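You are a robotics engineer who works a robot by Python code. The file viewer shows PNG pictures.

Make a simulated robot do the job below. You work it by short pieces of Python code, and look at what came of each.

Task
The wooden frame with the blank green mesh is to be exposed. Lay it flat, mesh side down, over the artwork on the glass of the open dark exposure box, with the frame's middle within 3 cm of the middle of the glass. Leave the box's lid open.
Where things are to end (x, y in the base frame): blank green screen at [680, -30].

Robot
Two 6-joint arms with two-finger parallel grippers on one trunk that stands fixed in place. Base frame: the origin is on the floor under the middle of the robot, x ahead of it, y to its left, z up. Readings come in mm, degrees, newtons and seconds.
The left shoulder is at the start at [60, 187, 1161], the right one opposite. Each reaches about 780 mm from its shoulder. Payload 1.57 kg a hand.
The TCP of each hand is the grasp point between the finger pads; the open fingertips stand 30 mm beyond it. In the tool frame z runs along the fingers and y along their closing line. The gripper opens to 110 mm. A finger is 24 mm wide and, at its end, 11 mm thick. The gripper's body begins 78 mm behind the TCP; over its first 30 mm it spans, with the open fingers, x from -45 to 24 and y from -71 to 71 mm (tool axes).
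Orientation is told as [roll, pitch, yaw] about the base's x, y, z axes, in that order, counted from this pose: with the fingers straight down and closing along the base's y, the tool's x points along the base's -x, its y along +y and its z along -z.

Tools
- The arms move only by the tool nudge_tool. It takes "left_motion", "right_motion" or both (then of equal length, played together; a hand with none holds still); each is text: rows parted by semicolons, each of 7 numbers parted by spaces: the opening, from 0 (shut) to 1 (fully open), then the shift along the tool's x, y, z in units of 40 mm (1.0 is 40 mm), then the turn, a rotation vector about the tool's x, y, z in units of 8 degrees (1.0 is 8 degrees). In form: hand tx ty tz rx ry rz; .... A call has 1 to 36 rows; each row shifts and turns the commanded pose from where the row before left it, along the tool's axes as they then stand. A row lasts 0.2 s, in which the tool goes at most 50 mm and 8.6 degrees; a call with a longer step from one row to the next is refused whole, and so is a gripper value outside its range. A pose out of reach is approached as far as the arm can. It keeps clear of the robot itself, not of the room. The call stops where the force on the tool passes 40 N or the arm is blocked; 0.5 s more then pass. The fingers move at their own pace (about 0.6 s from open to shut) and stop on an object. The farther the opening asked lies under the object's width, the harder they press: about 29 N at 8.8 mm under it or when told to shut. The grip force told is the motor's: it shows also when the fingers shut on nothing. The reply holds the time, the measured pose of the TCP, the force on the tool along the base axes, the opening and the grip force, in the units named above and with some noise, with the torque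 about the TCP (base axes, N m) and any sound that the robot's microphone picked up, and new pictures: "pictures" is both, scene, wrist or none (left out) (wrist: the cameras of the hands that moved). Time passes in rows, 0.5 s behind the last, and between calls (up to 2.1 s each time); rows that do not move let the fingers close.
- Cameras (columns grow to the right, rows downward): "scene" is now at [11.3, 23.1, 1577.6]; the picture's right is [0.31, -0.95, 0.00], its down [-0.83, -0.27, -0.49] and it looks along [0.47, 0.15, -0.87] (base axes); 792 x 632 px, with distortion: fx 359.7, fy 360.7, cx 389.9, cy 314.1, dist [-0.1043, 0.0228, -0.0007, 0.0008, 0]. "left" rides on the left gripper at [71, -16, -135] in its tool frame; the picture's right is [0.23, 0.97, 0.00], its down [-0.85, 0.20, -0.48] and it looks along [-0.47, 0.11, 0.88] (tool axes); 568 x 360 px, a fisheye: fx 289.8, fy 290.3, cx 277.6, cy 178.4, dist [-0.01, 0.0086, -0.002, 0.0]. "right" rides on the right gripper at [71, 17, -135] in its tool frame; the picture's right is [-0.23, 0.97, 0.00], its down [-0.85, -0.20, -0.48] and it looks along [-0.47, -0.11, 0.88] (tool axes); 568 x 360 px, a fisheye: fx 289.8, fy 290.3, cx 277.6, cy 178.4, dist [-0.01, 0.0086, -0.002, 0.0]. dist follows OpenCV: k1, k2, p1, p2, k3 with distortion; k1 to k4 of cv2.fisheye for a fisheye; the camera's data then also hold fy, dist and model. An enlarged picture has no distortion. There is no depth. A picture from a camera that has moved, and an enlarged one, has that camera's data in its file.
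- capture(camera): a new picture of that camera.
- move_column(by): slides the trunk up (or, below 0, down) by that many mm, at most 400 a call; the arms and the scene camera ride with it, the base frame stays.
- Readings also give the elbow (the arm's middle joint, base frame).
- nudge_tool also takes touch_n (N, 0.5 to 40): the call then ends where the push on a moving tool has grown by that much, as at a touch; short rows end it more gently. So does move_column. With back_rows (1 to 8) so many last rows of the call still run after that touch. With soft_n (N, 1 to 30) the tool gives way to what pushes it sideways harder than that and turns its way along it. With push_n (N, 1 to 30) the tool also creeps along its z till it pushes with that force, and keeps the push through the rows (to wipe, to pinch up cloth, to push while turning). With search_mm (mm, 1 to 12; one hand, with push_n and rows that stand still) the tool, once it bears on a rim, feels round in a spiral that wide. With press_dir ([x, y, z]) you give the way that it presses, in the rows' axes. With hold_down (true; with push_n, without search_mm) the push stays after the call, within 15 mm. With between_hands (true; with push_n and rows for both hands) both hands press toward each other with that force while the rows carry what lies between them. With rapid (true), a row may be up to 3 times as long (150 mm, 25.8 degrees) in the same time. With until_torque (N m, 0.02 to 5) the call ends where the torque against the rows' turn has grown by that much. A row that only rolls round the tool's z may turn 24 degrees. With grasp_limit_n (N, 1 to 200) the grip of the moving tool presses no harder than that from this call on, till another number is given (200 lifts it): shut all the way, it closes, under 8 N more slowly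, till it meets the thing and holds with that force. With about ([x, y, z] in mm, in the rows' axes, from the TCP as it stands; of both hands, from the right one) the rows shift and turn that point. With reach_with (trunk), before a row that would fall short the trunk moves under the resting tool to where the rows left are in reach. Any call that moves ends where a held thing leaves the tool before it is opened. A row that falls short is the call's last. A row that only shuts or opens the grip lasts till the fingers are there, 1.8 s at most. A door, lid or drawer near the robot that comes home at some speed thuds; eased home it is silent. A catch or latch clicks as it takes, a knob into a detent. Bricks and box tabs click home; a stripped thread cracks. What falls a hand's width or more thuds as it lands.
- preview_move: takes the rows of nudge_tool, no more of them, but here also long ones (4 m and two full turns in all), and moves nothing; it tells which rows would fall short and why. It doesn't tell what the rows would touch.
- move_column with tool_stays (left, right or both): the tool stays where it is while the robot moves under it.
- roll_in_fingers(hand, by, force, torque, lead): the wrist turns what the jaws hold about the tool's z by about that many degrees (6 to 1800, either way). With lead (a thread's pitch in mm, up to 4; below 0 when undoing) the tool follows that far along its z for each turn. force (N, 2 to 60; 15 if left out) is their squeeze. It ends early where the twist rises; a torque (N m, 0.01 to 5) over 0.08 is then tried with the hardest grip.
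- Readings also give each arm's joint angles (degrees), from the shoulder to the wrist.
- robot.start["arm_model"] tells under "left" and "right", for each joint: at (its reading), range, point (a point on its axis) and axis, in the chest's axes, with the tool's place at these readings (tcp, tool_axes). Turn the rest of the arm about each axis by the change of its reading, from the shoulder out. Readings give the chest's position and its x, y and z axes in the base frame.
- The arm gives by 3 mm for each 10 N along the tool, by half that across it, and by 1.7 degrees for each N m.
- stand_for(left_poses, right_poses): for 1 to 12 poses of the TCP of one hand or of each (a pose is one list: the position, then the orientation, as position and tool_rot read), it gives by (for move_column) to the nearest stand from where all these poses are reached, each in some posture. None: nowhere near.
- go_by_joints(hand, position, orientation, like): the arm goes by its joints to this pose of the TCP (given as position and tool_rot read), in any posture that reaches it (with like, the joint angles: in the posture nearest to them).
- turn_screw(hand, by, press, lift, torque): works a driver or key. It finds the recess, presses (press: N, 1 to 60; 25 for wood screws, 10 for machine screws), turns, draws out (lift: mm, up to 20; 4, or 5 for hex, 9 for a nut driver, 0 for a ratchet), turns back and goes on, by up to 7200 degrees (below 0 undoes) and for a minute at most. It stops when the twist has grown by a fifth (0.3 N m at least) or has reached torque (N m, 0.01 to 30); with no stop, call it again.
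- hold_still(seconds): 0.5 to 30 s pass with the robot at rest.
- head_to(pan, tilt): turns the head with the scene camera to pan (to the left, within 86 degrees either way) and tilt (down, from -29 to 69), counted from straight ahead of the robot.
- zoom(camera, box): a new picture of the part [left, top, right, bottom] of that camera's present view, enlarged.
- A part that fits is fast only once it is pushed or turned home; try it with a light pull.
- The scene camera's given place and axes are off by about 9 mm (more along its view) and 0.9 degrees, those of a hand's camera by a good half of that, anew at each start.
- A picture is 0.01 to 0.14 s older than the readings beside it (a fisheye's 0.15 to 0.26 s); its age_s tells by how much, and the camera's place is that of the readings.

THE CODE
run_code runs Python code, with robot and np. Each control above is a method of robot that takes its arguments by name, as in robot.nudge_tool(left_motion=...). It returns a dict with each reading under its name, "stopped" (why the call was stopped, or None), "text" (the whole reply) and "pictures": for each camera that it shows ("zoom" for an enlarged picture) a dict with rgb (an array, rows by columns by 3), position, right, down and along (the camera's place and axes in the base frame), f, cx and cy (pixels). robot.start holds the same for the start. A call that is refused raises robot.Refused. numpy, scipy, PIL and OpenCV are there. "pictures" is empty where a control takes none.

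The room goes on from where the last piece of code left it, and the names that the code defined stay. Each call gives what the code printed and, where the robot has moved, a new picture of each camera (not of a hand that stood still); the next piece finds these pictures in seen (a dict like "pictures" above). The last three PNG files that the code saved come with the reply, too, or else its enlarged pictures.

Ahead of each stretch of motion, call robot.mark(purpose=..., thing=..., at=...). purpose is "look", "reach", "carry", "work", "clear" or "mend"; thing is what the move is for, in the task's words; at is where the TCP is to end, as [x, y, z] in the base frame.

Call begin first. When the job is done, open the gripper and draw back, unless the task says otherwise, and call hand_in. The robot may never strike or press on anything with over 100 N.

Request:
begin()

```text
The code runs in /workdir/runs/start0.
time_s: 0.0
left_position: [478.1, 297.9, 1171.3]
left_tool_rot: [0.0, 0.1, 0.0]
left_force: [0.7, -0.2, 0.1]
left_ft_torque: [0.0, 0.01, 0.01]
left_opening: 109.9
left_grasp_force: 0.0
left_joint angles: [14.9, 31.7, 0.0, 59.2, 0.0, 89.0, -14.9]
left_elbow: [233.3, 231.3, 1386.4]
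right_position: [459.6, -101.2, 1177.8]
right_tool_rot: [0.0, 0.2, 0.0]
right_force: [0.1, -0.4, 0.0]
right_ft_torque: [-0.02, 0.0, -0.05]
right_opening: 110.1
right_grasp_force: 0.0
right_joint angles: [-12.2, 25.3, 0.0, 68.5, 0.0, 86.1, 12.2]
right_elbow: [208.2, -155.2, 1408.5]
trunk travel left (down, up): [-689.0, 301.0]
chest position: [1.3, 1.3, 1161.5]
chest axes: [[1.0, 0.0, -0.0015], [0.0, 1.0, -0.0006], [0.0015, 0.0006, 1.0]]
head pan, tilt: [17.9, 60.5]
at 0 s; pictures: scene, right, left
```

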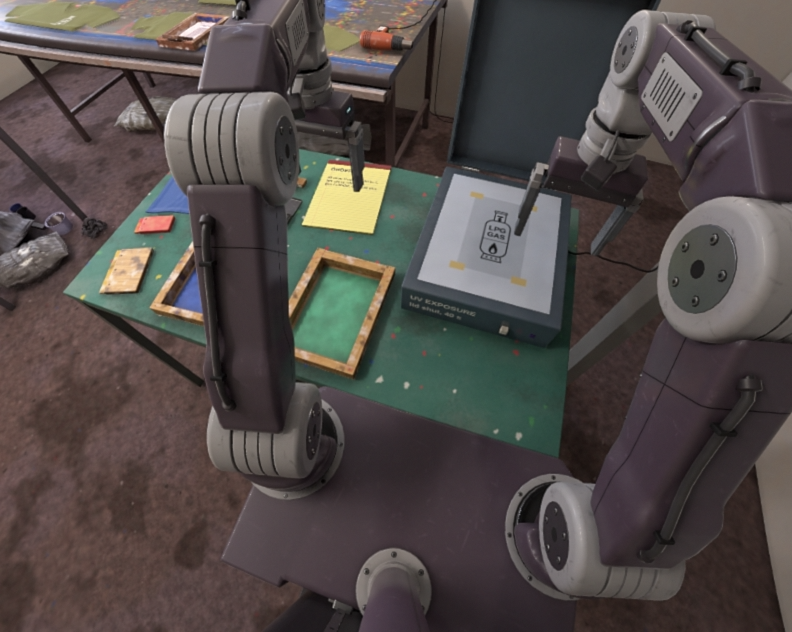

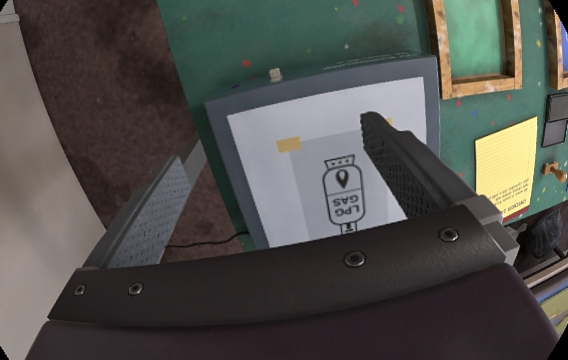

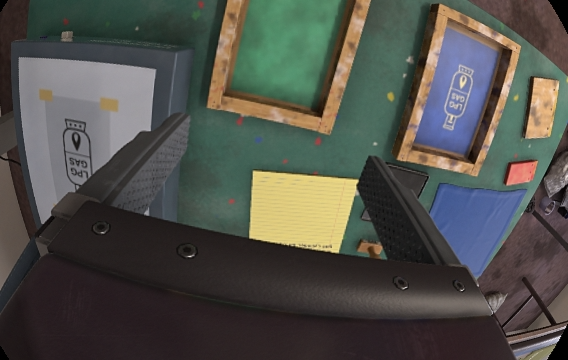

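```python
import json
print(robot.start.keys())
for k,p in robot.start['pictures'].items():
    print(k,{a:b for a,b in p.items() if a!='rgb'})
print(robot.start['arm_model'])
z1=robot.zoom(camera='scene',box=[270,230,420,390])
z2=robot.zoom(camera='scene',box=[390,150,590,360])
z3=robot.zoom(camera='scene',box=[295,150,405,240])
for z in (z1,z2,z3): print({a:(b if a!='rgb' else b.shape) for a,b in z['pictures']['zoom'].items()})
```

```text
dict_keys(['stopped', 'text', 'time_s', 'left_position', 'left_tool_rot', 'left_force', 'left_ft_torque', 'left_opening', 'left_grasp_force', 'left_joint angles', 'left_elbow', 'right_position', 'right_tool_rot', 'right_force', 'right_ft_torque', 'right_opening', 'right_grasp_force', 'right_joint angles', 'right_elbow', 'trunk travel left (down, up)', 'chest position', 'chest axes', 'head pan, tilt', 'pictures', 'arm_model'])
scene {'position': array([  11.3,   23.1, 1577.6]), 'right': array([ 0.3071, -0.9517,  0.    ]), 'down': array([-0.829 , -0.2676, -0.4911]), 'along': array([ 0.4674,  0.1508, -0.8711]), 'f': 359.7, 'cx': 389.9, 'cy': 314.1, 'fy': 360.7, 'dist': array([-0.1043,  0.0228, -0.0007,  0.0008,  0.    ]), 'model': 'radial', 'age_s': 0.043}
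right {'position': array([ 387. ,  -85.1, 1313.7]), 'right': array([ 2.264e-01,  9.741e-01, -4.000e-04]), 'down': array([ 0.856 , -0.1988,  0.4773]), 'along': array([ 0.4649, -0.1084, -0.8788]), 'f': 289.8, 'cx': 277.6, 'cy': 178.4, 'fy': 290.3, 'dist': array([-0.01  ,  0.0086, -0.002 ,  0.    ]), 'model': 'fisheye', 'age_s': 0.208}
left {'position': array([ 407.9,  281.4, 1306.1]), 'right': array([-2.266e-01,  9.740e-01,  6.000e-04]), 'down': array([0.8562, 0.1988, 0.4769]), 'along': array([ 0.4645,  0.1086, -0.8789]), 'f': 289.8, 'cx': 277.6, 'cy': 178.4, 'fy': 290.3, 'dist': array([-0.01  ,  0.0086, -0.002 ,  0.    ]), 'model': 'fisheye', 'age_s': 0.2}
{'left': {'at': [14.87, 31.74, 0.0, 59.24, 0.0, 88.99, -14.87], 'range': [[-129.0, 129.0], [-18.0, 155.0], [0.0, 0.0], [2.0, 147.0], [-164.0, 164.0], [-55.0, 115.0], [-172.0, 172.0]], 'point': [[58.4, 186.8, -99.5], [58.2, 186.7, 0.5], [101.7, 198.3, 73.5], [230.6, 232.5, 226.2], [308.8, 253.2, 258.4], [473.9, 297.1, 255.7], [474.1, 297.1, 185.7]], 'axis': [[-0.0015, -0.0006, 1.0], [-0.2566, 0.9665, 0.0001], [0.0, 0.0, 0.0], [-0.2566, 0.9665, 0.0001], [-0.9664, -0.2566, 0.0155], [-0.2566, 0.9665, 0.0002], [-0.0019, -0.0007, 1.0]], 'slides': [False, False, False, False, False, False, False], 'tcp': [474.4, 297.3, 12.7], 'tool_axes': [[-1.0, -0.0001, -0.0019], [-0.0001, 1.0, 0.0007], [0.0019, 0.0007, -1.0]]}, 'right': {'at': [-12.17, 25.33, 0.0, 68.53, -0.01, 86.11, 12.16], 'range': [[-129.0, 129.0], [-18.0, 155.0], [0.0, 0.0], [2.0, 147.0], [-164.0, 164.0], [-55.0, 115.0], [-172.0, 172.0]], 'point': [[58.4, -188.0, -99.7], [58.2, -188.0, 0.3], [93.9, -180.3, 77.8], [206.8, -156.0, 244.5], [287.4, -138.7, 272.5], [454.1, -102.7, 261.3], [454.2, -102.7, 191.3]], 'axis': [[0.0015, 0.0006, -1.0], [-0.2108, 0.9775, 0.0002], [0.0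, 0.0, 0.0], [-0.2108, 0.9775, 0.0002], [0.9754, 0.2103, -0.0656], [-0.2108, 0.9775, 0.0], [0.0022, 0.0005, -1.0]], 'slides': [False, False, False, False, False, False, False], 'tcp': [454.6, -102.6, 18.3], 'tool_axes': [[-1.0, -0.0001, -0.0022], [-0.0001, 1.0, 0.0005], [0.0022, 0.0005, -1.0]]}}
{'position': array([  11.3,   23.1, 1577.6]), 'right': array([ 0.3071, -0.9517,  0.    ]), 'down': array([-0.829 , -0.2676, -0.4911]), 'along': array([ 0.4674,  0.1508, -0.8711]), 'f': 1400.9, 'cx': 574.7, 'cy': 332.2, 'age_s': 0.043, 'rgb': (632, 792, 3)}
{'position': array([  11.3,   23.1, 1577.6]), 'right': array([ 0.3071, -0.9517,  0.    ]), 'down': array([-0.829 , -0.2676, -0.4911]), 'along': array([ 0.4674,  0.1508, -0.8711]), 'f': 1035.6, 'cx': 92.7, 'cy': 495.6, 'age_s': 0.043, 'rgb': (632, 792, 3)}
{'position': array([  11.3,   23.1, 1577.6]), 'right': array([ 0.3071, -0.9517,  0.    ]), 'down': array([-0.829 , -0.2676, -0.4911]), 'along': array([ 0.4674,  0.1508, -0.8711]), 'f': 2416.0, 'cx': 672.5, 'cy': 1130.6, 'age_s': 0.043, 'rgb': (632, 792, 3)}
at 0 s; pictures: 002_zoom.png, 003_zoom.png, 004_zoom.png
```

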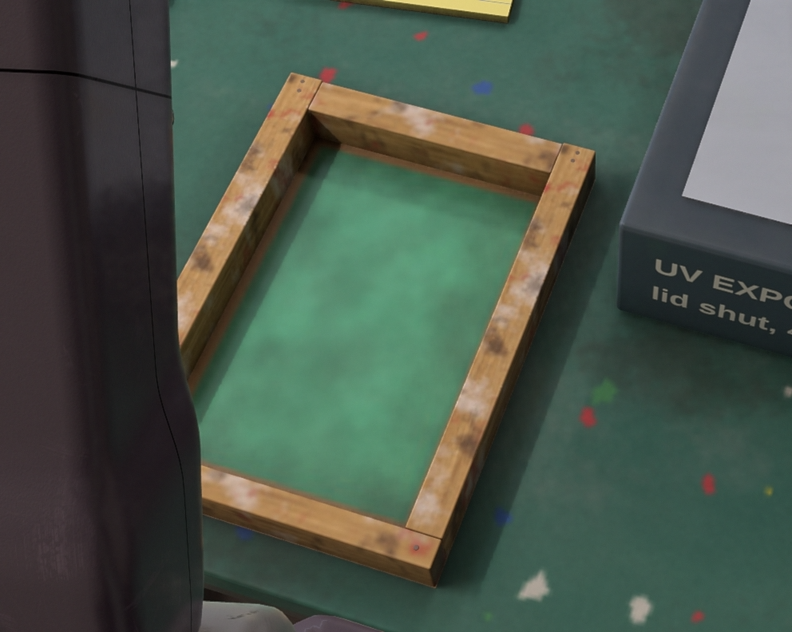

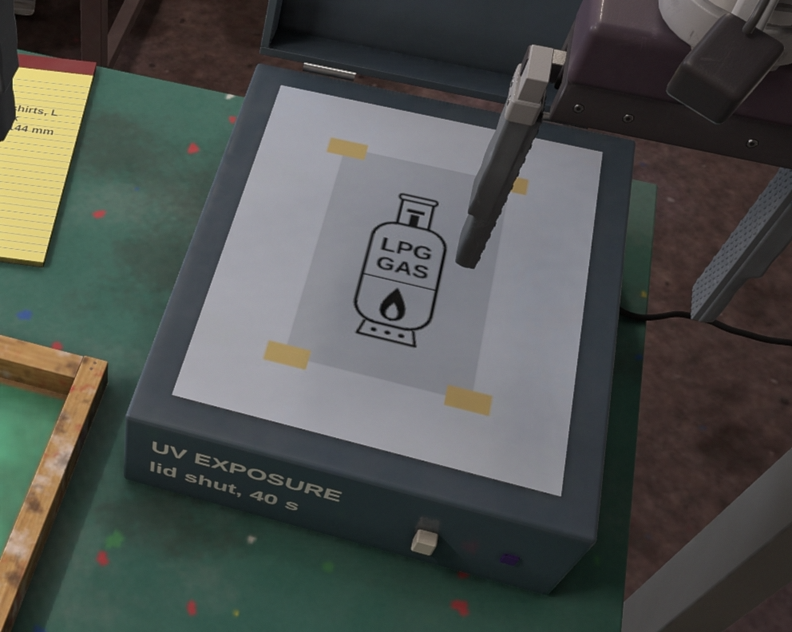

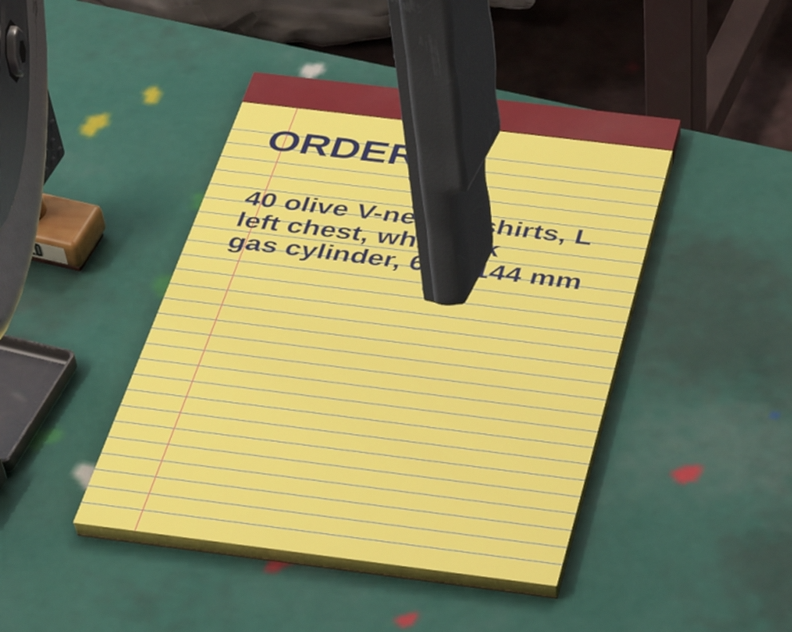

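```python
S1=z1['pictures']['zoom'];S2=z2['pictures']['zoom']
L1=robot.zoom(camera='left',box=[190,0,390,150])['pictures']['zoom']
R1=robot.zoom(camera='right',box=[400,0,550,120])['pictures']['zoom']
R2=robot.zoom(camera='right',box=[190,40,450,260])['pictures']['zoom']
for z in (L1,R1,R2): print({a:(b if a!='rgb' else b.shape) for a,b in z.items()})
```

```text
{'position': array([ 407.9,  281.4, 1306.1]), 'right': array([-2.266e-01,  9.740e-01,  6.000e-04]), 'down': array([0.8562, 0.1988, 0.4769]), 'along': array([ 0.4645,  0.1086, -0.8789]), 'f': 677.1, 'cx': 245.1, 'cy': 572.8, 'age_s': 0.2, 'rgb': (568, 568, 3)}
{'position': array([ 387. ,  -85.1, 1313.7]), 'right': array([ 2.264e-01,  9.741e-01, -4.000e-04]), 'down': array([ 0.856 , -0.1988,  0.4773]), 'along': array([ 0.4649, -0.1084, -0.8788]), 'f': 294.8, 'cx': -64.3, 'cy': 631.9, 'age_s': 0.208, 'rgb': (568, 568, 3)}
{'position': array([ 387. ,  -85.1, 1313.7]), 'right': array([ 2.264e-01,  9.741e-01, -4.000e-04]), 'down': array([ 0.856 , -0.1988,  0.4773]), 'along': array([ 0.4649, -0.1084, -0.8788]), 'f': 521.4, 'cx': 177.2, 'cy': 353.8, 'age_s': 0.208, 'rgb': (568, 568, 3)}
at 0 s; pictures: 005_zoom.png, 006_zoom.png, 007_zoom.png
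```

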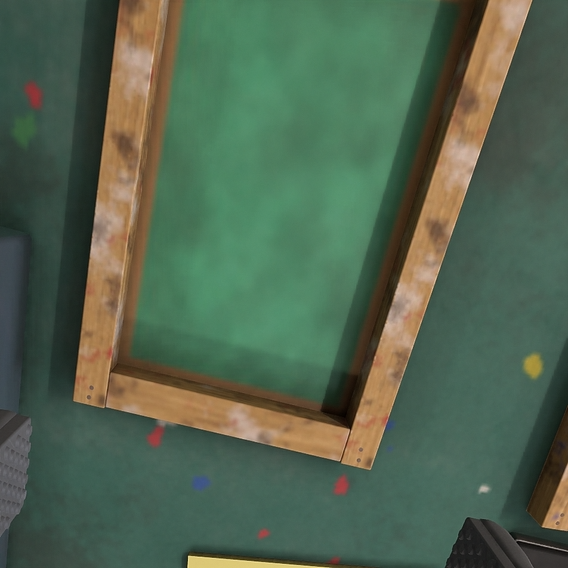

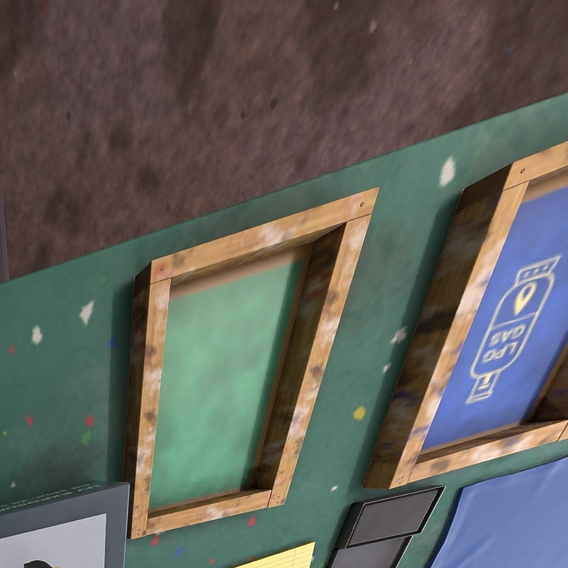

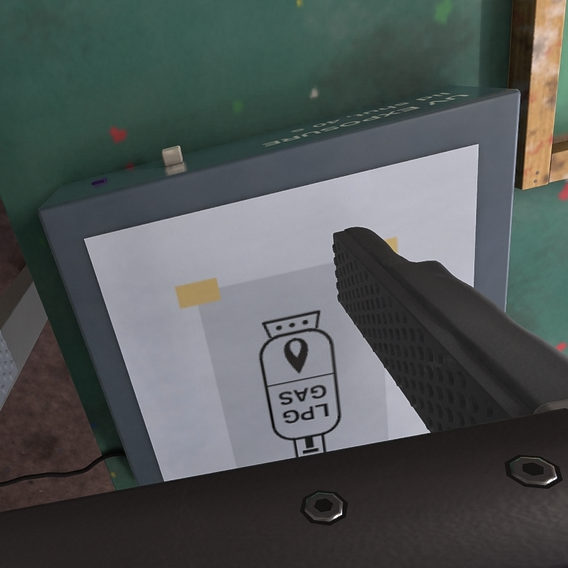

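```python
import cv2
def ray(c,u,v):
    if 'model' in c:
        K=np.array([[c['f'],0,c['cx']],[0,c['fy'],c['cy']],[0,0,1.]])
        p=np.array([[[u,v]]],float)
        x,y=(cv2.fisheye.undistortPoints(p,K,np.array(c['dist'])) if c['model']=='fisheye' else cv2.undistortPoints(p,K,np.array(c['dist'])))[0,0]
    else:
        x=(u-c['cx'])/c['f'];y=(v-c['cy'])/c['f']
    d=np.array(c['along'])+x*np.array(c['right'])+y*np.array(c['down'])
    return np.array(c['position']),d/np.linalg.norm(d)
def tri(*obs):
    A=np.zeros((3,3));b=np.zeros(3);rs=[ray(*o) for o in obs]
    for o,d in rs:
        M=np.eye(3)-np.outer(d,d);A+=M;b+=M@o
    p=np.linalg.solve(A,b)
    return p.round(1),[round(float(np.linalg.norm(np.cross(p-o,d))),1) for o,d in rs]
def onz(c,u,v,z):
    o,d=ray(c,u,v);return (o+d*(z-o[2])/d[2]).round(1)
print('far right top',tri((S1,595,150),(L1,74,402),(R1,131,538)))
print('far left top',tri((S1,291,73),(L1,371,469),(R1,285,505)))
print('near right top',tri((S1,432,570),(R1,152,261)))
print('near right bottom',tri((S1,436,587),(R1,135,277)))
print('blue spot',tri((S1,483,88),(L1,200,483),(R1,179,551)))
print('red spot',tri((S1,588,417),(L1,34,95),(R1,90,421)))
print('red spot2',tri((S1,328,75),(L1,341,485),(R1,252,522)))
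print('red spot3',tri((S1,421,36),(L1,264,534)))
print('white',tri((S1,535,586),(R1,87,313)))
print('glass near left',tri((S2,173,395),(R2,478,145),(R1,106,514)))
print('glass near right',tri((S2,561,495),(R2,85,238)))
print('box near left',tri((S2,127,416),(R2,519,90)))
print('tape',tri((S2,468,401),(R2,198,293)))
L2=robot.zoom(camera='left',box=[0,20,210,240])['pictures']['zoom']
```

```text
far right top (array([548.9, 189.6, 832.5]), [7.8, 4.8, 5.5])
far left top (array([547.2, 405.1, 837.4]), [8.7, 5.2, 4.6])
near right top (array([242.4, 183.8, 840.5]), [5.0, 5.0])
near right bottom (array([242.4, 183.9, 810.4]), [4.4, 4.4])
blue spot (array([598.4, 287.4, 804.4]), [8.4, 5.3, 5.1])
red spot (array([376.4, 138.9, 798.1]), [7.1, 3.5, 5.5])
red spot2 (array([574.5, 394.7, 806.4]), [8.1, 5.3, 4.3])
red spot3 (array([652.3, 353.7, 767.9]), [2.2, 2.2])
white (array([260.6, 130.4, 808.8]), [4.2, 4.2])
glass near left (array([479.5, 111.6, 912.5]), [7.2, 3.4, 3.8])
glass near right (array([ 485.7, -190.2,  896.9]), [4.9, 4.9])
box near left (array([449.4, 138.6, 908.9]), [4.3, 4.3])
tape (array([ 550.1, -110.8,  900.5]), [5.7, 5.7])
at 0 s; pictures: 008_zoom.png
```

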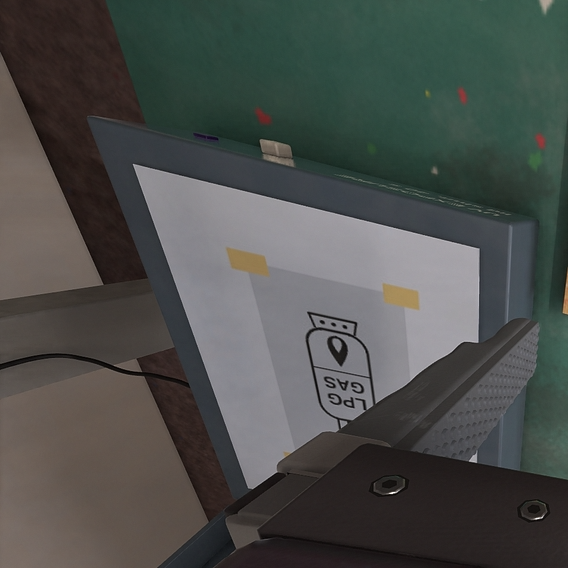

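```python
from scipy.optimize import least_squares
from scipy.spatial.transform import Rotation as Rot
def camR(c): return np.array([c['right'],c['down'],c['along']]).T
def proj(c,P,e=np.zeros(6)):
    R=camR(c); o=np.array(c['position'])+R@e[:3]; R=R@Rot.from_rotvec(np.radians(e[3:])).as_matrix()
    q=R.T@(np.array(P)-o); return np.array([c['cx']+c['f']*q[0]/q[2],c['cy']+c['f']*q[1]/q[2]])
# named points
obs=[('F_fr','s',S1,595,150),('F_fr','l',L1,74,402),('F_fr','r',R1,131,538),('F_fr','r',R2,522,189),
('F_fl','s',S1,291,73),('F_fl','l',L1,371,469),('F_fl','r',R1,285,505),
('F_nr','s',S1,432,570),('F_nr','r',R1,152,261),('F_nl','r',R1,379,187),
('B_nr','s',S1,436,587),('B_nr','r',R1,135,277),
('t1','s',S1,483,88),('t1','l',L1,200,483),('t1','r',R1,179,551),
('t2','s',S1,588,417),('t2','l',L1,34,95),('t2','r',R1,90,421),
('t3','s',S1,328,75),('t3','l',L1,341,485),('t3','r',R1,252,522),
('t4','s',S1,421,36),('t4','l',L1,264,534),
('t5','s',S1,535,586),('t5','r',R1,87,313),
('t6','s',S2,460,607),('t6','r',R2,118,134),('t6','l',L2,263,116),
('t7','s',S2,251,540),('t7','r',R2,314,93),('t7','l',L2,435,171),
('t8','s',S2,192,608),('t8','r',R1,29,421),('t8','l',L2,463,96),
('G_nl','s',S2,173,395),('G_nl','r',R2,478,145),('G_nl','l',L2,479,248),
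('G_nr','s',S2,561,495),('G_nr','r',R2,85,238),('G_nr','l',L2,133,164),
('G_fl','s',S2,281,86),('G_fr','s',S2,602,152),
('g1','s',S2,468,401),('g1','r',R2,198,293),('g1','l',L2,248,262),
('g2','s',S2,287,355),('g2','l',L2,401,297),
('g3','s',S2,387,333),('g3','l',L2,333,324),('g3','r',R2,292,323)]
free={'t1':(598,287),'t2':(376,139),'t3':(574,394),'t4':(640,350),'t5':(260,130),'t6':(430,-130),'t7':(440,50),'t8':(360,70),'g1':(550,-110),'g2':(550,40),'g3':(590,-35)}
names=list(free)
def rect(cx,cy,yaw,a,b,z,k):
    sx=1 if k[0]=='f' else -1; sy=1 if k[1]=='l' else -1
    c,s=np.cos(np.radians(yaw)),np.sin(np.radians(yaw))
    return np.array([cx+c*sx*a/2-s*sy*b/2,cy+s*sx*a/2+c*sy*b/2,z])
def pt(x,n):
    zt=x[18];F=x[19:25];G=x[25:31]
    if n[0]=='F':return rect(*F,n[2:])
    if n[0]=='B':return rect(*F[:5],zt,n[2:])
    if n[0]=='G':return rect(*G,n[2:])
    i=31+2*names.index(n);return np.array([x[i],x[i+1],zt if n[0]=='t' else G[5]])
ci={'s':0,'l':6,'r':12}
def res(x,useG=True):
    r=[]
    for n,k,c,u,v in obs:
        r+=list((proj(c,pt(x,n),x[ci[k]:ci[k]+6])-[u,v])/1.2)
    r+=list(x[:6]/[5,5,8,.55,.55,.55])+list(x[6:12]/[3,3,4,.33,.33,.33])+list(x[12:18]/[3,3,4,.33,.33,.33])
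    if useG: r+=[(x[25]-680)/3,(x[26]+30)/3]
    return np.array(r)
x0=np.r_[np.zeros(18),800,395,295,0,306,215,835,680,-30,0,380,300,900,np.array(list(free.values())).ravel()]
np.set_printoptions(suppress=True,precision=2,linewidth=150)
for ug in (False,True):
    s=least_squares(res,x0,args=(ug,));x=s.x
    sd=np.sqrt(np.diag(np.linalg.inv(s.jac.T@s.jac)))
    print(x[:18],'\ntable',x[18],'frame',x[19:25],'glass',x[25:31],'\nsd',sd[18:31],'rms',np.sqrt(np.mean(s.fun**2)),np.abs(s.fun).max())
```

```text
[-2.21 -3.75 -2.27  0.08 -0.39  0.02 -0.1  -0.2  -1.67  0.21  0.17 -0.24 -0.84 -0.75  2.65 -0.08 -0.19  0.24] 
table 799.4557445972002 frame [397.56 301.46   0.15 306.17 219.44 830.42] glass [676.8  -34.51   0.01 383.22 302.9  901.1 ] 
sd [6.45 2.85 3.33 0.23 3.22 2.44 6.23 4.41 2.88 0.23 4.22 3.19 5.45] rms 0.38825636866710883 1.1042637244991247
[-2.71 -3.9  -1.88  0.13 -0.45 -0.05  1.15  0.56 -1.24  0.17  0.25 -0.3   0.38 -0.28  3.37 -0.11 -0.12  0.19] 
table 798.4650780389189 frame [398.38 303.41   0.23 306.66 219.87 829.52] glass [678.65 -32.64   0.1  384.19 303.3  900.22] 
sd [5.08 2.35 2.89 0.22 2.47 1.96 4.94 2.46 2.05 0.22 3.05 2.42 4.38] rms 0.40404444906456094 1.1195125047811416
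at 0 s; pictures: none, as the robot has not moved
```

```python
X=x.copy()
def corr(c,e):
    R=camR(c); o=np.array(c['position'])+R@e[:3]; R=R@Rot.from_rotvec(np.radians(e[3:])).as_matrix()
    d=dict(c); d.update(position=o,right=R[:,0],down=R[:,1],along=R[:,2]); return d
L1c=corr(L1,X[6:12]);S1c=corr(S1,X[:6]);S2c=corr(S2,X[:6]);R1c=corr(R1,X[12:18])
for uv in [(371,469),(341,462),(349,428),(531,0),(487,0),(74,402),(105,407),(119,0),(163,0)]: print(uv,onz(L1c,*uv,829.5))
print('blue frame',onz(R1c,389,487,829.5),onz(R1c,513,163,829.5),onz(R1c,363,487,798.5))
print('box',onz(S2c,127,416,900),onz(S2c,257,66,900),onz(S2c,597,541,900),onz(S2c,634,141,900),'lid lip',onz(S2c,261,50,905))
R0=np.diag([-1.,1,-1])
def toolR(rpy): return Rot.from_euler('xyz',rpy,degrees=True).as_matrix()@R0
def rows_from(poses,ops):
    out=[]
    for (p0,Ra),(p1,Rb),o in zip(poses[:-1],poses[1:],ops):
        t=Ra.T@(p1-p0)/40; r=np.degrees(Rot.from_matrix(Ra.T@Rb).as_rotvec())/8
        out.append(' '.join(f'{v:.4f}' for v in [o,*t,*r]))
    return '; '.join(out)
def ease(n):
    t=np.linspace(0,1,n+1);return t*t*(3-2*t)
def line(p0,rpy0,p1,rpy1,n):
    Ra,Rb=toolR(rpy0),toolR(rpy1);rv=Rot.from_matrix(Ra.T@Rb).as_rotvec();p0=np.array(p0,float);p1=np.array(p1,float)
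    return [(p0+s*(p1-p0),Ra@Rot.from_rotvec(s*rv).as_matrix()) for s in ease(n)]
print(toolR([0,-30,0]))
st=robot.start
P=line(st['left_position'],st['left_tool_rot'],[389,402,910],[0,-30,0],8)
P+=line([389,402,910],[0,-30,0],[389,402,835],[0,-30,0],2)[1:]
P+=line([389,402,835],[0,-30,0],[389,402,1000],[0,-30,0],4)[1:]
P+=line([389,402,1000],[0,-30,0],[671,69,1000],[0,-30,0],10)[1:]
P+=line([671,69,1000],[0,-30,0],[671,69,930],[0,-30,0],2)[1:]
print(robot.preview_move(left_motion=rows_from(P,[.55]*99))['text'])
```

```text
(371, 469) [551.2 413.9 829.5]
(341, 462) [551.2 390.6 829.5]
(349, 428) [525.4 388.6 829.5]
(531, 0) [272.5 413.2 829.5]
(487, 0) [278.2 389.6 829.5]
(74, 402) [552.7 194.1 829.5]
(105, 407) [551.2 215.9 829.5]
(119, 0) [325.5 192.5 829.5]
(163, 0) [319.8 216.  829.5]
blue frame [561.2 556.2 829.5] [258.8 535.5 829.5] [563.  558.1 798.5]
box [455.4 147.5 900. ] [891.4 148.4 900. ] [ 456.1 -213.9  900. ] [ 895.7 -211.5  900. ] lid lip [909.4 149.3 905. ]
[[-0.87  0.    0.5 ]
 [ 0.    1.    0.  ]
 [-0.5   0.   -0.87]]
left hand would fall short: row 10 (row 10: joint 6 at its end (1 is at the shoulder); short by 12.0 mm and 0.0 degrees; another posture of the arm reaches the last pose; with reach_with the robot looks for a place from which the rows are in reach)
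at 0 s; pictures: scene
```

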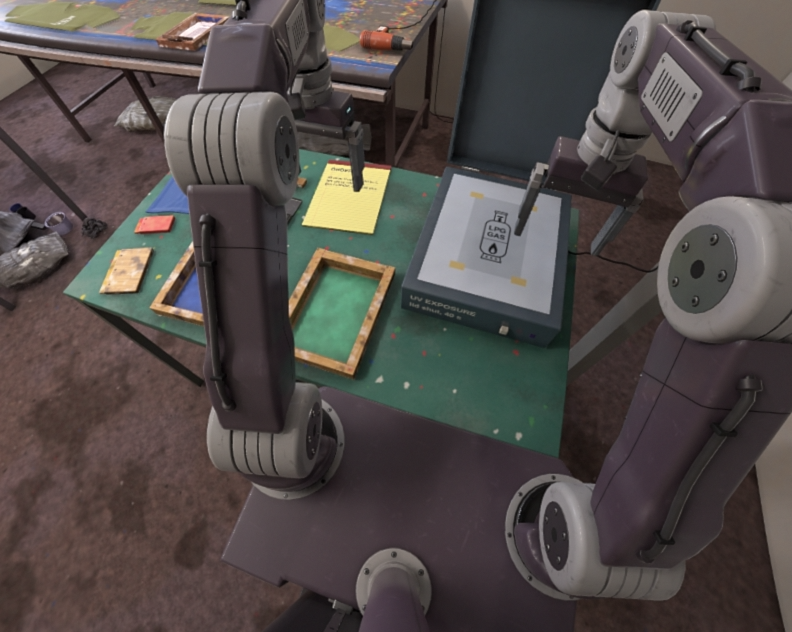

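```python
AM=robot.start['arm_model'];CP=np.array(st['chest position']);CA=np.array(st['chest axes']).T
def fk(side,q,dz=0,full=False):
    m=AM[side];R=np.eye(3);t=np.zeros(3);pts=[]
    for i in range(7):
        a=np.array(m['axis'][i]);p=np.array(m['point'][i])
        pts.append(CP+[0,0,dz]+CA@(R@p+t))
        if not a.any():continue
        Ri=Rot.from_rotvec(a/np.linalg.norm(a)*np.radians(q[i]-m['at'][i])).as_matrix()
        t=t+R@(p-Ri@p);R=R@Ri
    o=(CP+[0,0,dz]+CA@(R@np.array(m['tcp'])+t),CA@R@np.array(m['tool_axes']).T)
    return o+(np.array(pts),) if full else o
def ik(side,p,R,q0,dz=0):
    idx=[0,1,3,4,5,6]
    def f(v):
        q=np.zeros(7);q[idx]=v;a,b=fk(side,q,dz)
        return np.r_[a-p,5*np.degrees(Rot.from_matrix(b.T@R).as_rotvec())]
    s=least_squares(f,np.array(q0)[idx]);q=np.zeros(7);q[idx]=s.x;return q,np.abs(s.fun).max()
def test(th,dz,show=True):
    o=[0,-th,0]
    P=line(st['left_position'],st['left_tool_rot'],[389,402,910],o,8)
    P+=line([389,402,910],o,[389,402,833],o,2)[1:]
    P+=line([389,402,833],o,[389,402,990],o,4)[1:]
    P+=line([389,402,990],o,[671,69,990],o,10)[1:]
    P+=line([671,69,990],o,[671,69,930],o,2)[1:]
    q=AM['left']['at']
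    for i,(p,R) in enumerate(P):
        q,e=ik('left',p,R,q,dz)
        print(i,p.round(0),q.round(0),round(e,1))
    return P
for th,dz in [(26,0),(30,-60)]:
    print(th,dz);test(th,dz)
```

```text
26 0
0 [ 478.  298. 1171.] [ 15.  32.   0.  59.  -0.  89. -15.] 0.0
1 [ 474.  302. 1160.] [ 16.  30.   0.  65.   0.  84. -16.] 0.0
2 [ 464.  314. 1130.] [ 18.  26.   0.  78.   1.  72. -18.] 0.0
3 [ 450.  331. 1089.] [ 22.  23.   0.  93.   4.  56. -24.] 0.0
4 [ 434.  350. 1041.] [ 27.  23.   0. 106.   9.  39. -33.] 0.0
5 [417. 369. 993.] [ 33.  26.   0. 116.  24.  24. -53.] 0.0
6 [403. 386. 951.] [ 38.  32.   0. 122.  57.  16. -92.] 0.0
7 [393. 398. 921.] [  42.   37.    0.  124.   91.   16. -130.] 0.0
8 [389. 402. 910.] [  44.   40.    0.  124.  101.   18. -142.] 0.0
9 [389. 402. 872.] [  44.   47.    0.  123.  117.   20. -159.] 0.0
10 [389. 402. 833.] [  44.   55.    0.  120.  128.   23. -171.] 0.0
11 [389. 402. 858.] [  44.   50.    0.  122.  121.   21. -164.] 0.0
12 [389. 402. 912.] [  44.   39.    0.  125.  100.   18. -141.] 0.0
13 [389. 402. 965.] [  44.   29.    0.  125.   70.   19. -110.] 0.0
14 [389. 402. 990.] [ 44.  25.   0. 124.  58.  21. -97.] 0.0
15 [397. 393. 990.] [ 42.  25.   0. 124.  58.  20. -95.] 0.0
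16 [418. 367. 990.] [ 35.  25.   0. 124.  58.  17. -90.] 0.0
17 [450. 330. 990.] [ 27.  26.   0. 122.  54.  14. -77.] 0.0
18 [488. 285. 990.] [ 17.  29.   0. 117.  38.  12. -52.] 0.0
19 [530. 236. 990.] [  7.  33.   0. 108.  14.  13. -20.] 0.0
20 [572. 186. 990.] [-0. 39.  0. 96. -0. 19.  1.] 0.0
21 [610. 141. 990.] [-6. 46.  0. 82. -6. 26. 11.] 0.0
22 [642. 104. 990.] [-10.  53.   0.  67.  -8.  34.  16.] 0.0
23 [663.  78. 990.] [-12.  60.   0.  53.  -8.  42.  17.] 0.0
24 [671.  69. 990.] [-13.  63.   0.  46.  -8.  46.  18.] 0.0
25 [671.  69. 960.] [-13.  66.   0.  47.  -9.  42.  18.] 0.0
26 [671.  69. 930.] [-13.  69.   0.  47.  -9.  38.  19.] 0.0
30 -60
0 [ 478.  298. 1171.] [ 15.  39.   0.  33.  -0. 108. -15.] 0.0
1 [ 474.  302. 1160.] [ 16.  33.   0.  46.   0. 100. -16.] 0.0
2 [ 464.  314. 1130.] [ 18.  26.   0.  66.   1.  84. -18.] 0.0
3 [ 450.  331. 1089.] [ 22.  20.   0.  85.   4.  67. -23.] 0.0
4 [ 434.  350. 1041.] [ 27.  17.   0. 102.   9.  49. -33.] 0.0
5 [417. 369. 993.] [ 34.  18.   0. 114.  21.  32. -50.] 0.0
6 [403. 386. 951.] [ 40.  22.   0. 123.  46.  22. -81.] 0.0
7 [393. 398. 921.] [  44.   26.    0.  126.   75.   20. -114.] 0.0
8 [389. 402. 910.] [  46.   29.    0.  128.   85.   21. -126.] 0.0
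9 [389. 402. 872.] [  46.   36.    0.  128.  104.   22. -147.] 0.0
10 [389. 402. 833.] [  46.   44.    0.  126.  118.   24. -162.] 0.0
11 [389. 402. 858.] [  46.   39.    0.  127.  110.   22. -153.] 0.0
12 [389. 402. 912.] [  46.   28.    0.  128.   84.   21. -125.] 0.0
13 [389. 402. 965.] [ 46.  19.   0. 125.  58.  25. -98.] 0.0
14 [389. 402. 990.] [ 46.  15.   0. 124.  50.  28. -88.] 0.0
15 [397. 393. 990.] [ 43.  15.   0. 124.  50.  27. -86.] 0.0
16 [418. 367. 990.] [ 37.  15.   0. 124.  49.  24. -79.] 0.0
17 [450. 330. 990.] [ 28.  16.   0. 122.  44.  20. -67.] 0.0
18 [488. 285. 990.] [ 17.  19.   0. 118.  31.  17. -46.] 0.0
19 [530. 236. 990.] [  8.  24.   0. 109.  13.  17. -19.] 0.0
20 [572. 186. 990.] [-0. 30.  0. 98. -0. 21.  1.] 0.0
21 [610. 141. 990.] [-6. 38.  0. 85. -7. 28. 11.] 0.0
22 [642. 104. 990.] [-10.  45.   0.  70.  -9.  35.  16.] 0.0
23 [663.  78. 990.] [-13.  52.   0.  57. -10.  42.  18.] 0.0
24 [671.  69. 990.] [-14.  55.   0.  51. -10.  45.  19.] 0.0
25 [671.  69. 960.] [-14.  57.   0.  54. -11.  40.  20.] 0.0
26 [671.  69. 930.] [-14.  59.   0.  56. -12.  36.  21.] 0.0
at 0 s; pictures: none, as the robot has not moved
```

```python
def testR(th,dz):
    o=[0,-th,0]
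    P=line(st['right_position'],st['right_tool_rot'],[390,204,910],o,10)
    P+=line([390,204,910],o,[390,204,833],o,2)[1:]
    P+=line([390,204,833],o,[390,204,990],o,4)[1:]
    P+=line([390,204,990],o,[672,-129,990],o,10)[1:]
    P+=line([672,-129,990],o,[672,-129,930],o,2)[1:]
    q=AM['right']['at']
    a,b,LP=fk('left',AM['left']['at'],dz,True);LP=np.vstack([LP,a])
    dens=lambda Q:np.vstack([np.linspace(u,v,12) for u,v in zip(Q[:-1],Q[1:])])
    for i,(p,R) in enumerate(P):
        q,e=ik('right',p,R,q,dz)
        a,b,RP=fk('right',q,dz,True);RP=np.vstack([RP,a])
        d=np.linalg.norm(dens(RP)[:,None]-dens(LP)[None],axis=2).min()
        print(i,p.round(0),q.round(0),round(e,1),'wrist',RP[5].round(0),'gap',round(d))
    return P
P=testR(25,0)
print(robot.preview_move(right_motion=rows_from(P,[.55]*99))['text'])
sc=robot.start['pictures']['scene']
print(onz(sc,325,388,1060),onz(sc,570,465,1060),onz(sc,560,455,799),onz(sc,330,385,799))
```

```text
0 [ 460. -101. 1178.] [-12.  26.   0.  67.   0.  87.  12.] 0.0 wrist [ 460. -101. 1421.] gap 373
1 [ 458.  -93. 1170.] [-13.  26.   0.  70.  -0.  84.  13.] 0.0 wrist [ 456.  -93. 1413.] gap 371
2 [ 452.  -69. 1150.] [-17.  24.   0.  77.  -1.  76.  17.] 0.0 wrist [ 442.  -69. 1393.] gap 348
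3 [ 445.  -35. 1120.] [-23.  23.   0.  85.  -2.  67.  23.] 0.0 wrist [ 422.  -35. 1362.] gap 314
4 [ 435.    6. 1084.] [-30.  25.   0.  92.  -5.  56.  32.] 0.0 wrist [ 398.    6. 1324.] gap 279
5 [ 425.   51. 1044.] [-37.  29.   0.  96. -10.  46.  44.] 0.0 wrist [ 373.   51. 1281.] gap 245
6 [ 414.   97. 1004.] [-45.  35.   0.  96. -18.  39.  58.] 0.0 wrist [ 347.   97. 1238.] gap 209
7 [405. 138. 968.] [-51.  42.   0.  93. -27.  35.  71.] 0.0 wrist [ 324.  138. 1197.] gap 179
8 [397. 172. 938.] [-56.  49.   0.  87. -33.  35.  82.] 0.0 wrist [ 305.  172. 1163.] gap 156
9 [392. 195. 917.] [-59.  55.   0.  83. -37.  36.  88.] 0.0 wrist [ 292.  196. 1139.] gap 143
10 [390. 204. 910.] [-60.  57.   0.  81. -38.  36.  90.] 0.0 wrist [ 287.  204. 1130.] gap 138
11 [390. 204. 872.] [-60.  62.   0.  79. -42.  33.  94.] 0.0 wrist [ 287.  204. 1092.] gap 146
12 [390. 204. 833.] [-60.  68.   0.  76. -45.  31.  98.] 0.0 wrist [ 287.  204. 1053.] gap 157
13 [390. 204. 858.] [-60.  64.   0.  78. -43.  32.  96.] 0.0 wrist [ 287.  204. 1078.] gap 150
14 [390. 204. 912.] [-60.  56.   0.  81. -38.  36.  90.] 0.0 wrist [ 287.  204. 1132.] gap 138
15 [390. 204. 965.] [-60.  49.   0.  81. -33.  42.  83.] 0.0 wrist [ 287.  204. 1186.] gap 127
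16 [390. 204. 990.] [-60.  47.   0.  80. -31.  45.  81.] 0.0 wrist [ 287.  204. 1210.] gap 121
17 [398. 195. 990.] [-58.  46.   0.  81. -32.  43.  80.] 0.0 wrist [ 295.  195. 1210.] gap 130
18 [419. 169. 990.] [-54.  44.   0.  85. -32.  40.  77.] 0.0 wrist [ 317.  169. 1210.] gap 155
19 [451. 132. 990.] [-48.  43.   0.  88. -32.  36.  72.] 0.0 wrist [ 348.  132. 1210.] gap 192
20 [489.  87. 990.] [-40.  42.   0.  89. -30.  33.  63.] 0.0 wrist [ 387.   87. 1210.] gap 222
21 [531.  38. 990.] [-31.  43.   0.  88. -26.  30.  52.] 0.0 wrist [ 428.   38. 1210.] gap 263
22 [573. -12. 990.] [-23.  46.   0.  82. -19.  30.  38.] 0.0 wrist [ 470.  -12. 1210.] gap 310
23 [611. -57. 990.] [-16.  50.   0.  74. -12.  33.  25.] 0.0 wrist [ 508.  -57. 1210.] gap 357
24 [643. -94. 990.] [-11.  55.   0.  64.  -8.  37.  16.] 0.0 wrist [ 540.  -94. 1210.] gap 370
25 [ 664. -120.  990.] [-8. 59.  0. 54. -5. 42. 10.] 0.0 wrist [ 561. -120. 1210.] gap 372
26 [ 672. -129.  990.] [-6. 61.  0. 50. -4. 44.  9.] 0.0 wrist [ 569. -129. 1210.] gap 373
27 [ 672. -129.  960.] [-6. 64.  0. 51. -4. 40.  9.] 0.0 wrist [ 569. -129. 1180.] gap 373
28 [ 672. -129.  930.] [-6. 67.  0. 51. -5. 37. 10.] 0.0 wrist [ 569. -129. 1150.] gap 373
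every row is in reach
[ 139.1  166.1 1060. ] [ 137.7 -198.1 1060. ] [ 215.9 -286.5  799. ] [213.6 230.2 799. ]
at 0 s; pictures: scene
```

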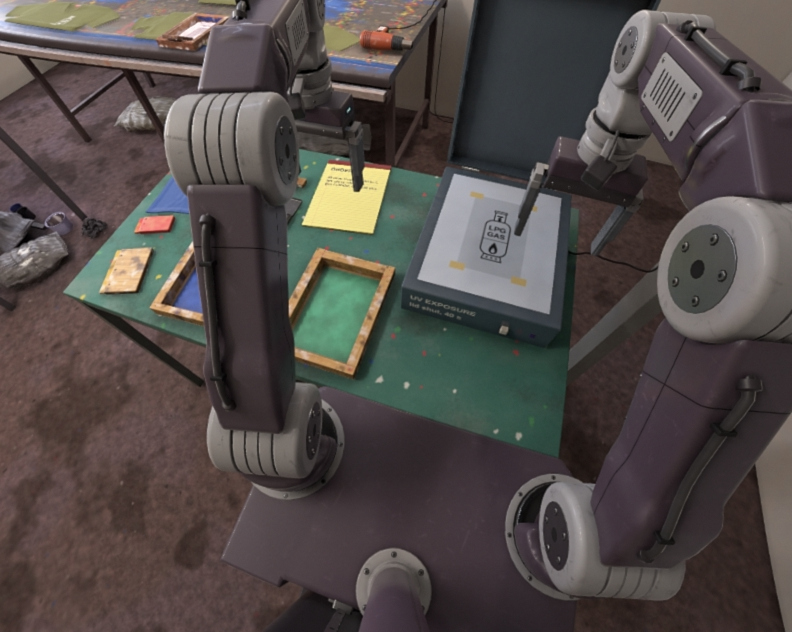

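```python
O=[0,-25,0]
pre=np.array([390,204.5,895])
robot.mark(purpose='reach',thing='wooden frame with the blank green mesh',at=[390,204.5,835])
P=line(st['right_position'],st['right_tool_rot'],pre,O,15)
ops=1-(1-.55)*ease(15)[1:]
r=robot.nudge_tool(right_motion=rows_from(P,ops))
print(r['text'])
```

```text
time_s: 4.4
left_position: [478.1, 298.3, 1171.2]
left_tool_rot: [-0.1, 0.1, 0.0]
left_force: [-0.5, -0.2, -0.1]
left_ft_torque: [0.02, 0.0, -0.02]
left_opening: 109.9
left_grasp_force: 0.0
left_joint angles: [14.7, 31.9, 0.0, 59.0, 0.0, 89.2, -14.7]
left_elbow: [233.1, 235.3, 1387.0]
right_position: [387.7, 205.5, 896.5]
right_tool_rot: [0.0, -25.2, -0.2]
right_force: [0.6, -0.4, 0.6]
right_ft_torque: [-0.02, -0.01, 0.04]
right_opening: 60.1
right_grasp_force: 0.0
right_joint angles: [-60.2, 58.0, 0.0, 81.0, -40.4, 34.7, 92.8]
right_elbow: [190.3, 36.1, 1287.2]
right joints allow a turn about the tool's z of: [80.0, -260.0]
trunk travel left (down, up): [-689.0, 301.0]
chest position: [1.5, 1.7, 1159.3]
chest axes: [[1.0, 0.0, -0.0012], [0.0, 1.0, -0.0016], [0.0012, 0.0016, 1.0]]
head pan, tilt: [17.9, 60.5]
at 4 s; pictures: scene, right
```

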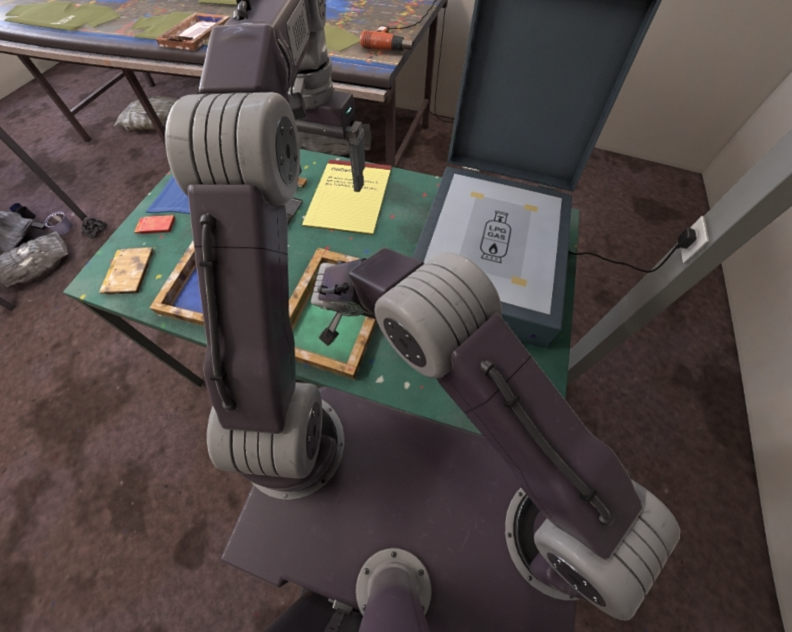

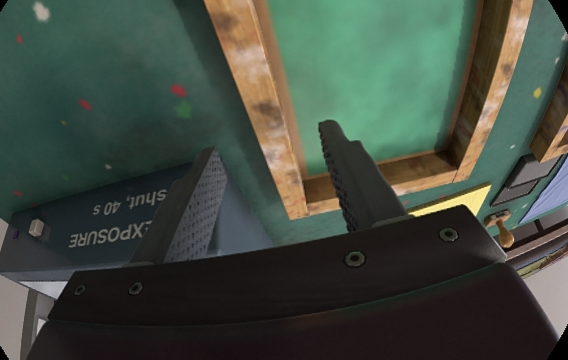

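```python
R3=robot.zoom(camera='right',box=[150,0,400,230])['pictures']['zoom']
R4=robot.zoom(camera='right',box=[340,20,560,230])['pictures']['zoom']
R5=robot.zoom(camera='right',box=[20,0,220,200])['pictures']['zoom']
for c in (R3,R4,R5):
    print({a:b for a,b in c.items() if a!='rgb'})
    for n in ['F_fr','F_fl','t2','t5','t7','t8']: print(n,proj(c,pt(X,n),X[12:18]))
```

```text
{'position': array([265.8, 222.1, 987.9]), 'right': array([0.21, 0.97, 0.1 ]), 'down': array([ 0.57, -0.2 ,  0.8 ]), 'along': array([ 0.79, -0.11, -0.6 ]), 'f': 527.1, 'cx': 290.7, 'cy': 436.0, 'age_s': 0.226}
F_fr [320.   505.83]
F_fl [702.79 430.76]
t2 [106.76 256.88]
t5 [-160.39 -165.59]
t7 [-50.89 405.37]
t8 [-122.48  265.89]
{'position': array([265.8, 222.1, 987.9]), 'right': array([0.21, 0.97, 0.1 ]), 'down': array([ 0.57, -0.2 ,  0.8 ]), 'along': array([ 0.79, -0.11, -0.6 ]), 'f': 234.7, 'cx': 64.5, 'cy': 503.1, 'age_s': 0.226}
F_fr [ 77.54 534.19]
F_fl [247.99 500.77]
t2 [-17.4  423.34]
t5 [-136.36  235.23]
t7 [-87.6  489.46]
t8 [-119.48  427.36]
{'position': array([265.8, 222.1, 987.9]), 'right': array([0.21, 0.97, 0.1 ]), 'down': array([ 0.57, -0.2 ,  0.8 ]), 'along': array([ 0.79, -0.11, -0.6 ]), 'f': 420.0, 'cx': 652.6, 'cy': 487.6, 'age_s': 0.226}
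F_fr [675.94 543.24]
F_fl [980.96 483.42]
t2 [506.04 344.87]
t5 [293.17   8.24]
t7 [380.42 463.19]
t8 [323.37 352.06]
at 4 s; pictures: 015_zoom.png, 016_zoom.png, 017_zoom.png
```

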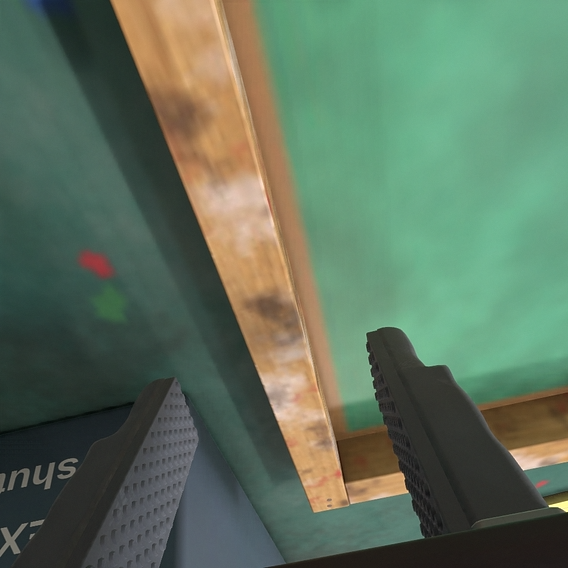

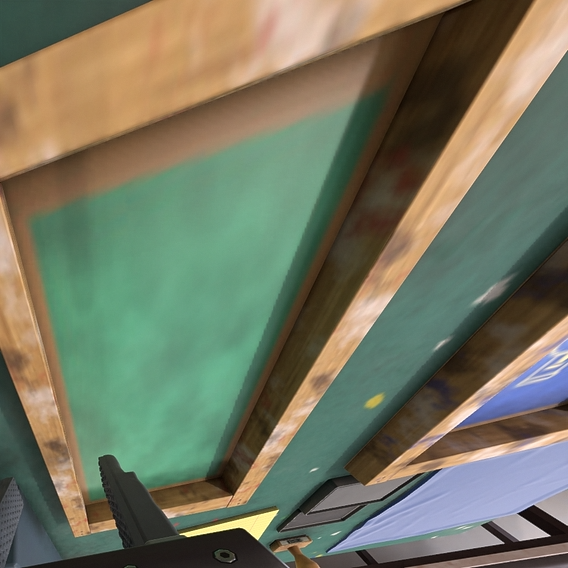

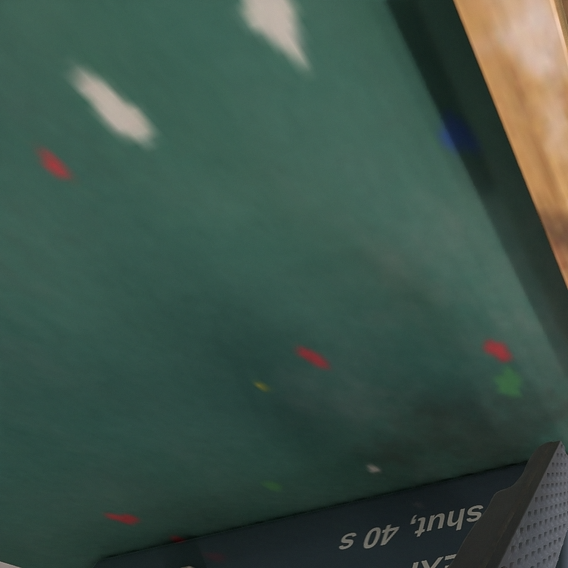

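```python
obs+=[('F_fr','r',R3,314,513),('F_fl','r',R4,245,504),('t2','r',R3,97,264),('t7','r',R5,374,468),('t8','r',R5,313,358),('t6','r',R5,123,519)]
for ug in (False,True):
    s=least_squares(res,X,args=(ug,));x=s.x
    sd=np.sqrt(np.diag(np.linalg.inv(s.jac.T@s.jac)))
    print(x[:18],'\ntable',x[18],'frame',x[19:25],'glass',x[25:31],'\nsd',sd[18:31],'rms',np.sqrt(np.mean(s.fun**2)),np.abs(s.fun).max())
X=x.copy();R3c=corr(R3,X[12:18])
for uv in [(314,513),(349,504),(110,0),(214,0),(232,300),(297,300)]:print(uv,onz(R3c,*uv,X[24]))
# fingertips as the camera sees them
Rt=toolR(r['right_tool_rot']);pt0=np.array(r['right_position'])
for sy in(-30,30):
    for sx in (-12,-8,0,8,12): print(sy,sx,proj(R3,pt0+Rt@[sx,sy,30],X[12:18]),proj(R3,pt0+Rt@[sx,sy,30]))
```

```text
[-1.93 -4.82  3.21  0.08 -0.37 -0.04 -1.7  -1.19 -0.18  0.27  0.16 -0.3   0.87 -0.91  4.69  0.01 -0.15  0.16] 
table 802.7922538653671 frame [397.25 299.08   0.18 303.15 217.14 833.59] glass [674.3  -33.18   0.06 379.57 299.97 903.49] 
sd [1.99 2.25 2.26 0.21 0.86 0.85 1.98 2.28 2.52 0.2  2.18 1.03 2.09] rms 0.42819900759558754 1.171283070507549
[-2.17 -5.16  4.67  0.18 -0.39 -0.11 -1.26 -0.08  0.23  0.21  0.21 -0.35  1.96  0.12  5.58 -0.02 -0.05  0.14] 
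table 803.3102910858728 frame [398.78 300.04   0.26 302.95 217.03 834.17] glass [676.51 -31.63   0.13 380.4  299.77 903.77] 
sd [1.96 2.02 1.87 0.2  0.85 0.84 1.94 1.81 1.92 0.19 2.1  1.02 2.07] rms 0.44909895224586033 1.395565839181005
(314, 513) [550.9 191.9 834.2]
(349, 504) [548.1 213.6 834.2]
(110, 0) [299.9 191.  834.2]
(214, 0) [305.3 213.2 834.2]
(232, 300) [386.2 192.2 834.2]
(297, 300) [392.8 214.3 834.2]
-30 -12 [210.92 441.78] [218.25 441.94]
-30 -8 [207.42 431.88] [214.96 432.33]
-30 0 [200.21 411.46] [208.17 412.52]
-30 8 [192.68 390.16] [201.1  391.89]
-30 12 [188.8  379.17] [197.46 381.26]
30 -12 [382.5  405.72] [384.93 407.41]
30 -8 [380.7  395.07] [383.23 397.09]
30 0 [376.98 373.06] [379.74 375.81]
30 8 [373.09 350.06] [376.1  353.61]
30 12 [371.08 338.18] [374.22 342.14]
at 4 s; pictures: none, as the robot has not moved
```

```python
cur=np.array(r['right_position']);Oc=r['right_tool_rot']
grasp=np.array([393,204.5,838.5])
robot.mark(purpose='reach',thing='wooden frame with the blank green mesh',at=grasp.tolist())
P=line(cur,Oc,grasp,[0,-25,0.1],8)
r=robot.nudge_tool(right_motion=rows_from(P,[.55]*8),touch_n=4)
def brief(r): print(r['stopped'],{k:r[k] for k in ['time_s','right_position','right_tool_rot','right_force','right_ft_torque','right_opening','right_grasp_force']}, [l for l in r['text'].split('\n') if 'sound' in l or 'heard' in l])
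brief(r)
if r['stopped'] is None:
    r=robot.nudge_tool(right_motion='0 0 0 0 0 0 0')
    brief(r)
```

```text
None {'time_s': 7.5, 'right_position': [393.2, 202.2, 837.4], 'right_tool_rot': [-0.2, -25.0, 0.3], 'right_force': [0.7, 0.8, -0.4], 'right_ft_torque': [-0.03, 0.02, 0.04], 'right_opening': 60.1, 'right_grasp_force': 0.0} []
None {'time_s': 8.5, 'right_position': [393.2, 201.9, 837.7], 'right_tool_rot': [0.0, -24.9, 0.1], 'right_force': [0.3, 1.4, -0.4], 'right_ft_torque': [-0.25, -0.09, -0.12], 'right_opening': 22.2, 'right_grasp_force': 28.3} []
at 9 s; pictures: scene, right
```

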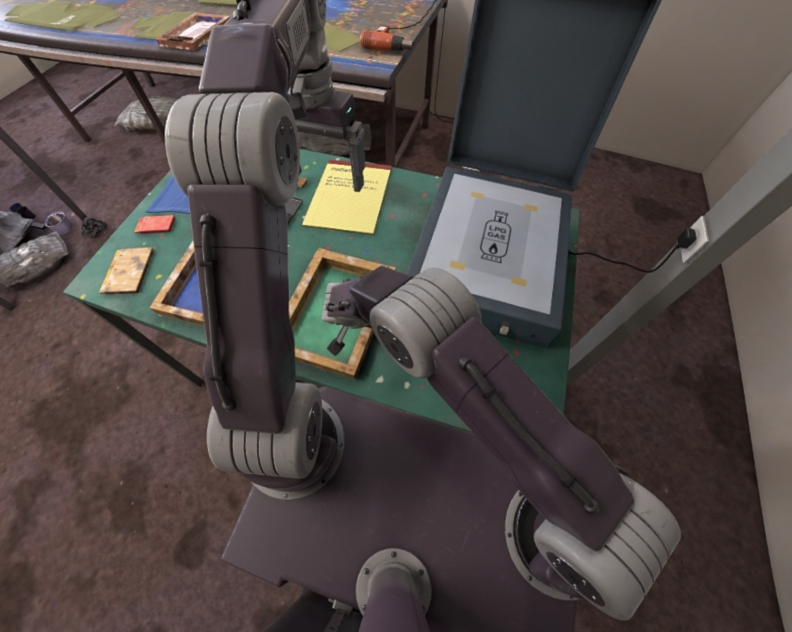

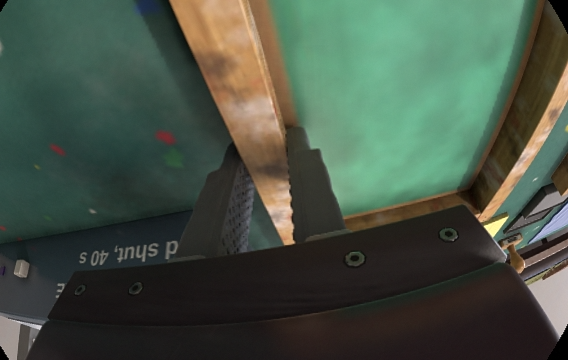

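```python
G0=seen['right'];g_r=r
cur=np.array(r['right_position']);O=[0,-25,0.1]
up=np.array([435,197,970.])
robot.mark(purpose='carry',thing='wooden frame with the blank green mesh',at=[674,-128,938])
P=line(cur,O,up,O,10)
r=robot.nudge_tool(right_motion=rows_from(P,[0]*10))
brief(r)
Lc=robot.capture(camera='left')['pictures']['left']
from PIL import Image
Image.fromarray(Lc['rgb']).save('left.png')
```

```text
stopped in row 9 (right hand): the held thing left the tool; the commanded pose is now the measured one {'time_s': 10.6, 'right_position': [432.0, 196.9, 954.3], 'right_tool_rot': [-0.2, -24.9, 0.4], 'right_force': [0.0, 0.7, -0.4], 'right_ft_torque': [-0.01, 0.03, 0.0], 'right_opening': 0.0, 'right_grasp_force': 23.0} []
at 11 s; pictures: scene, right, left.png
```

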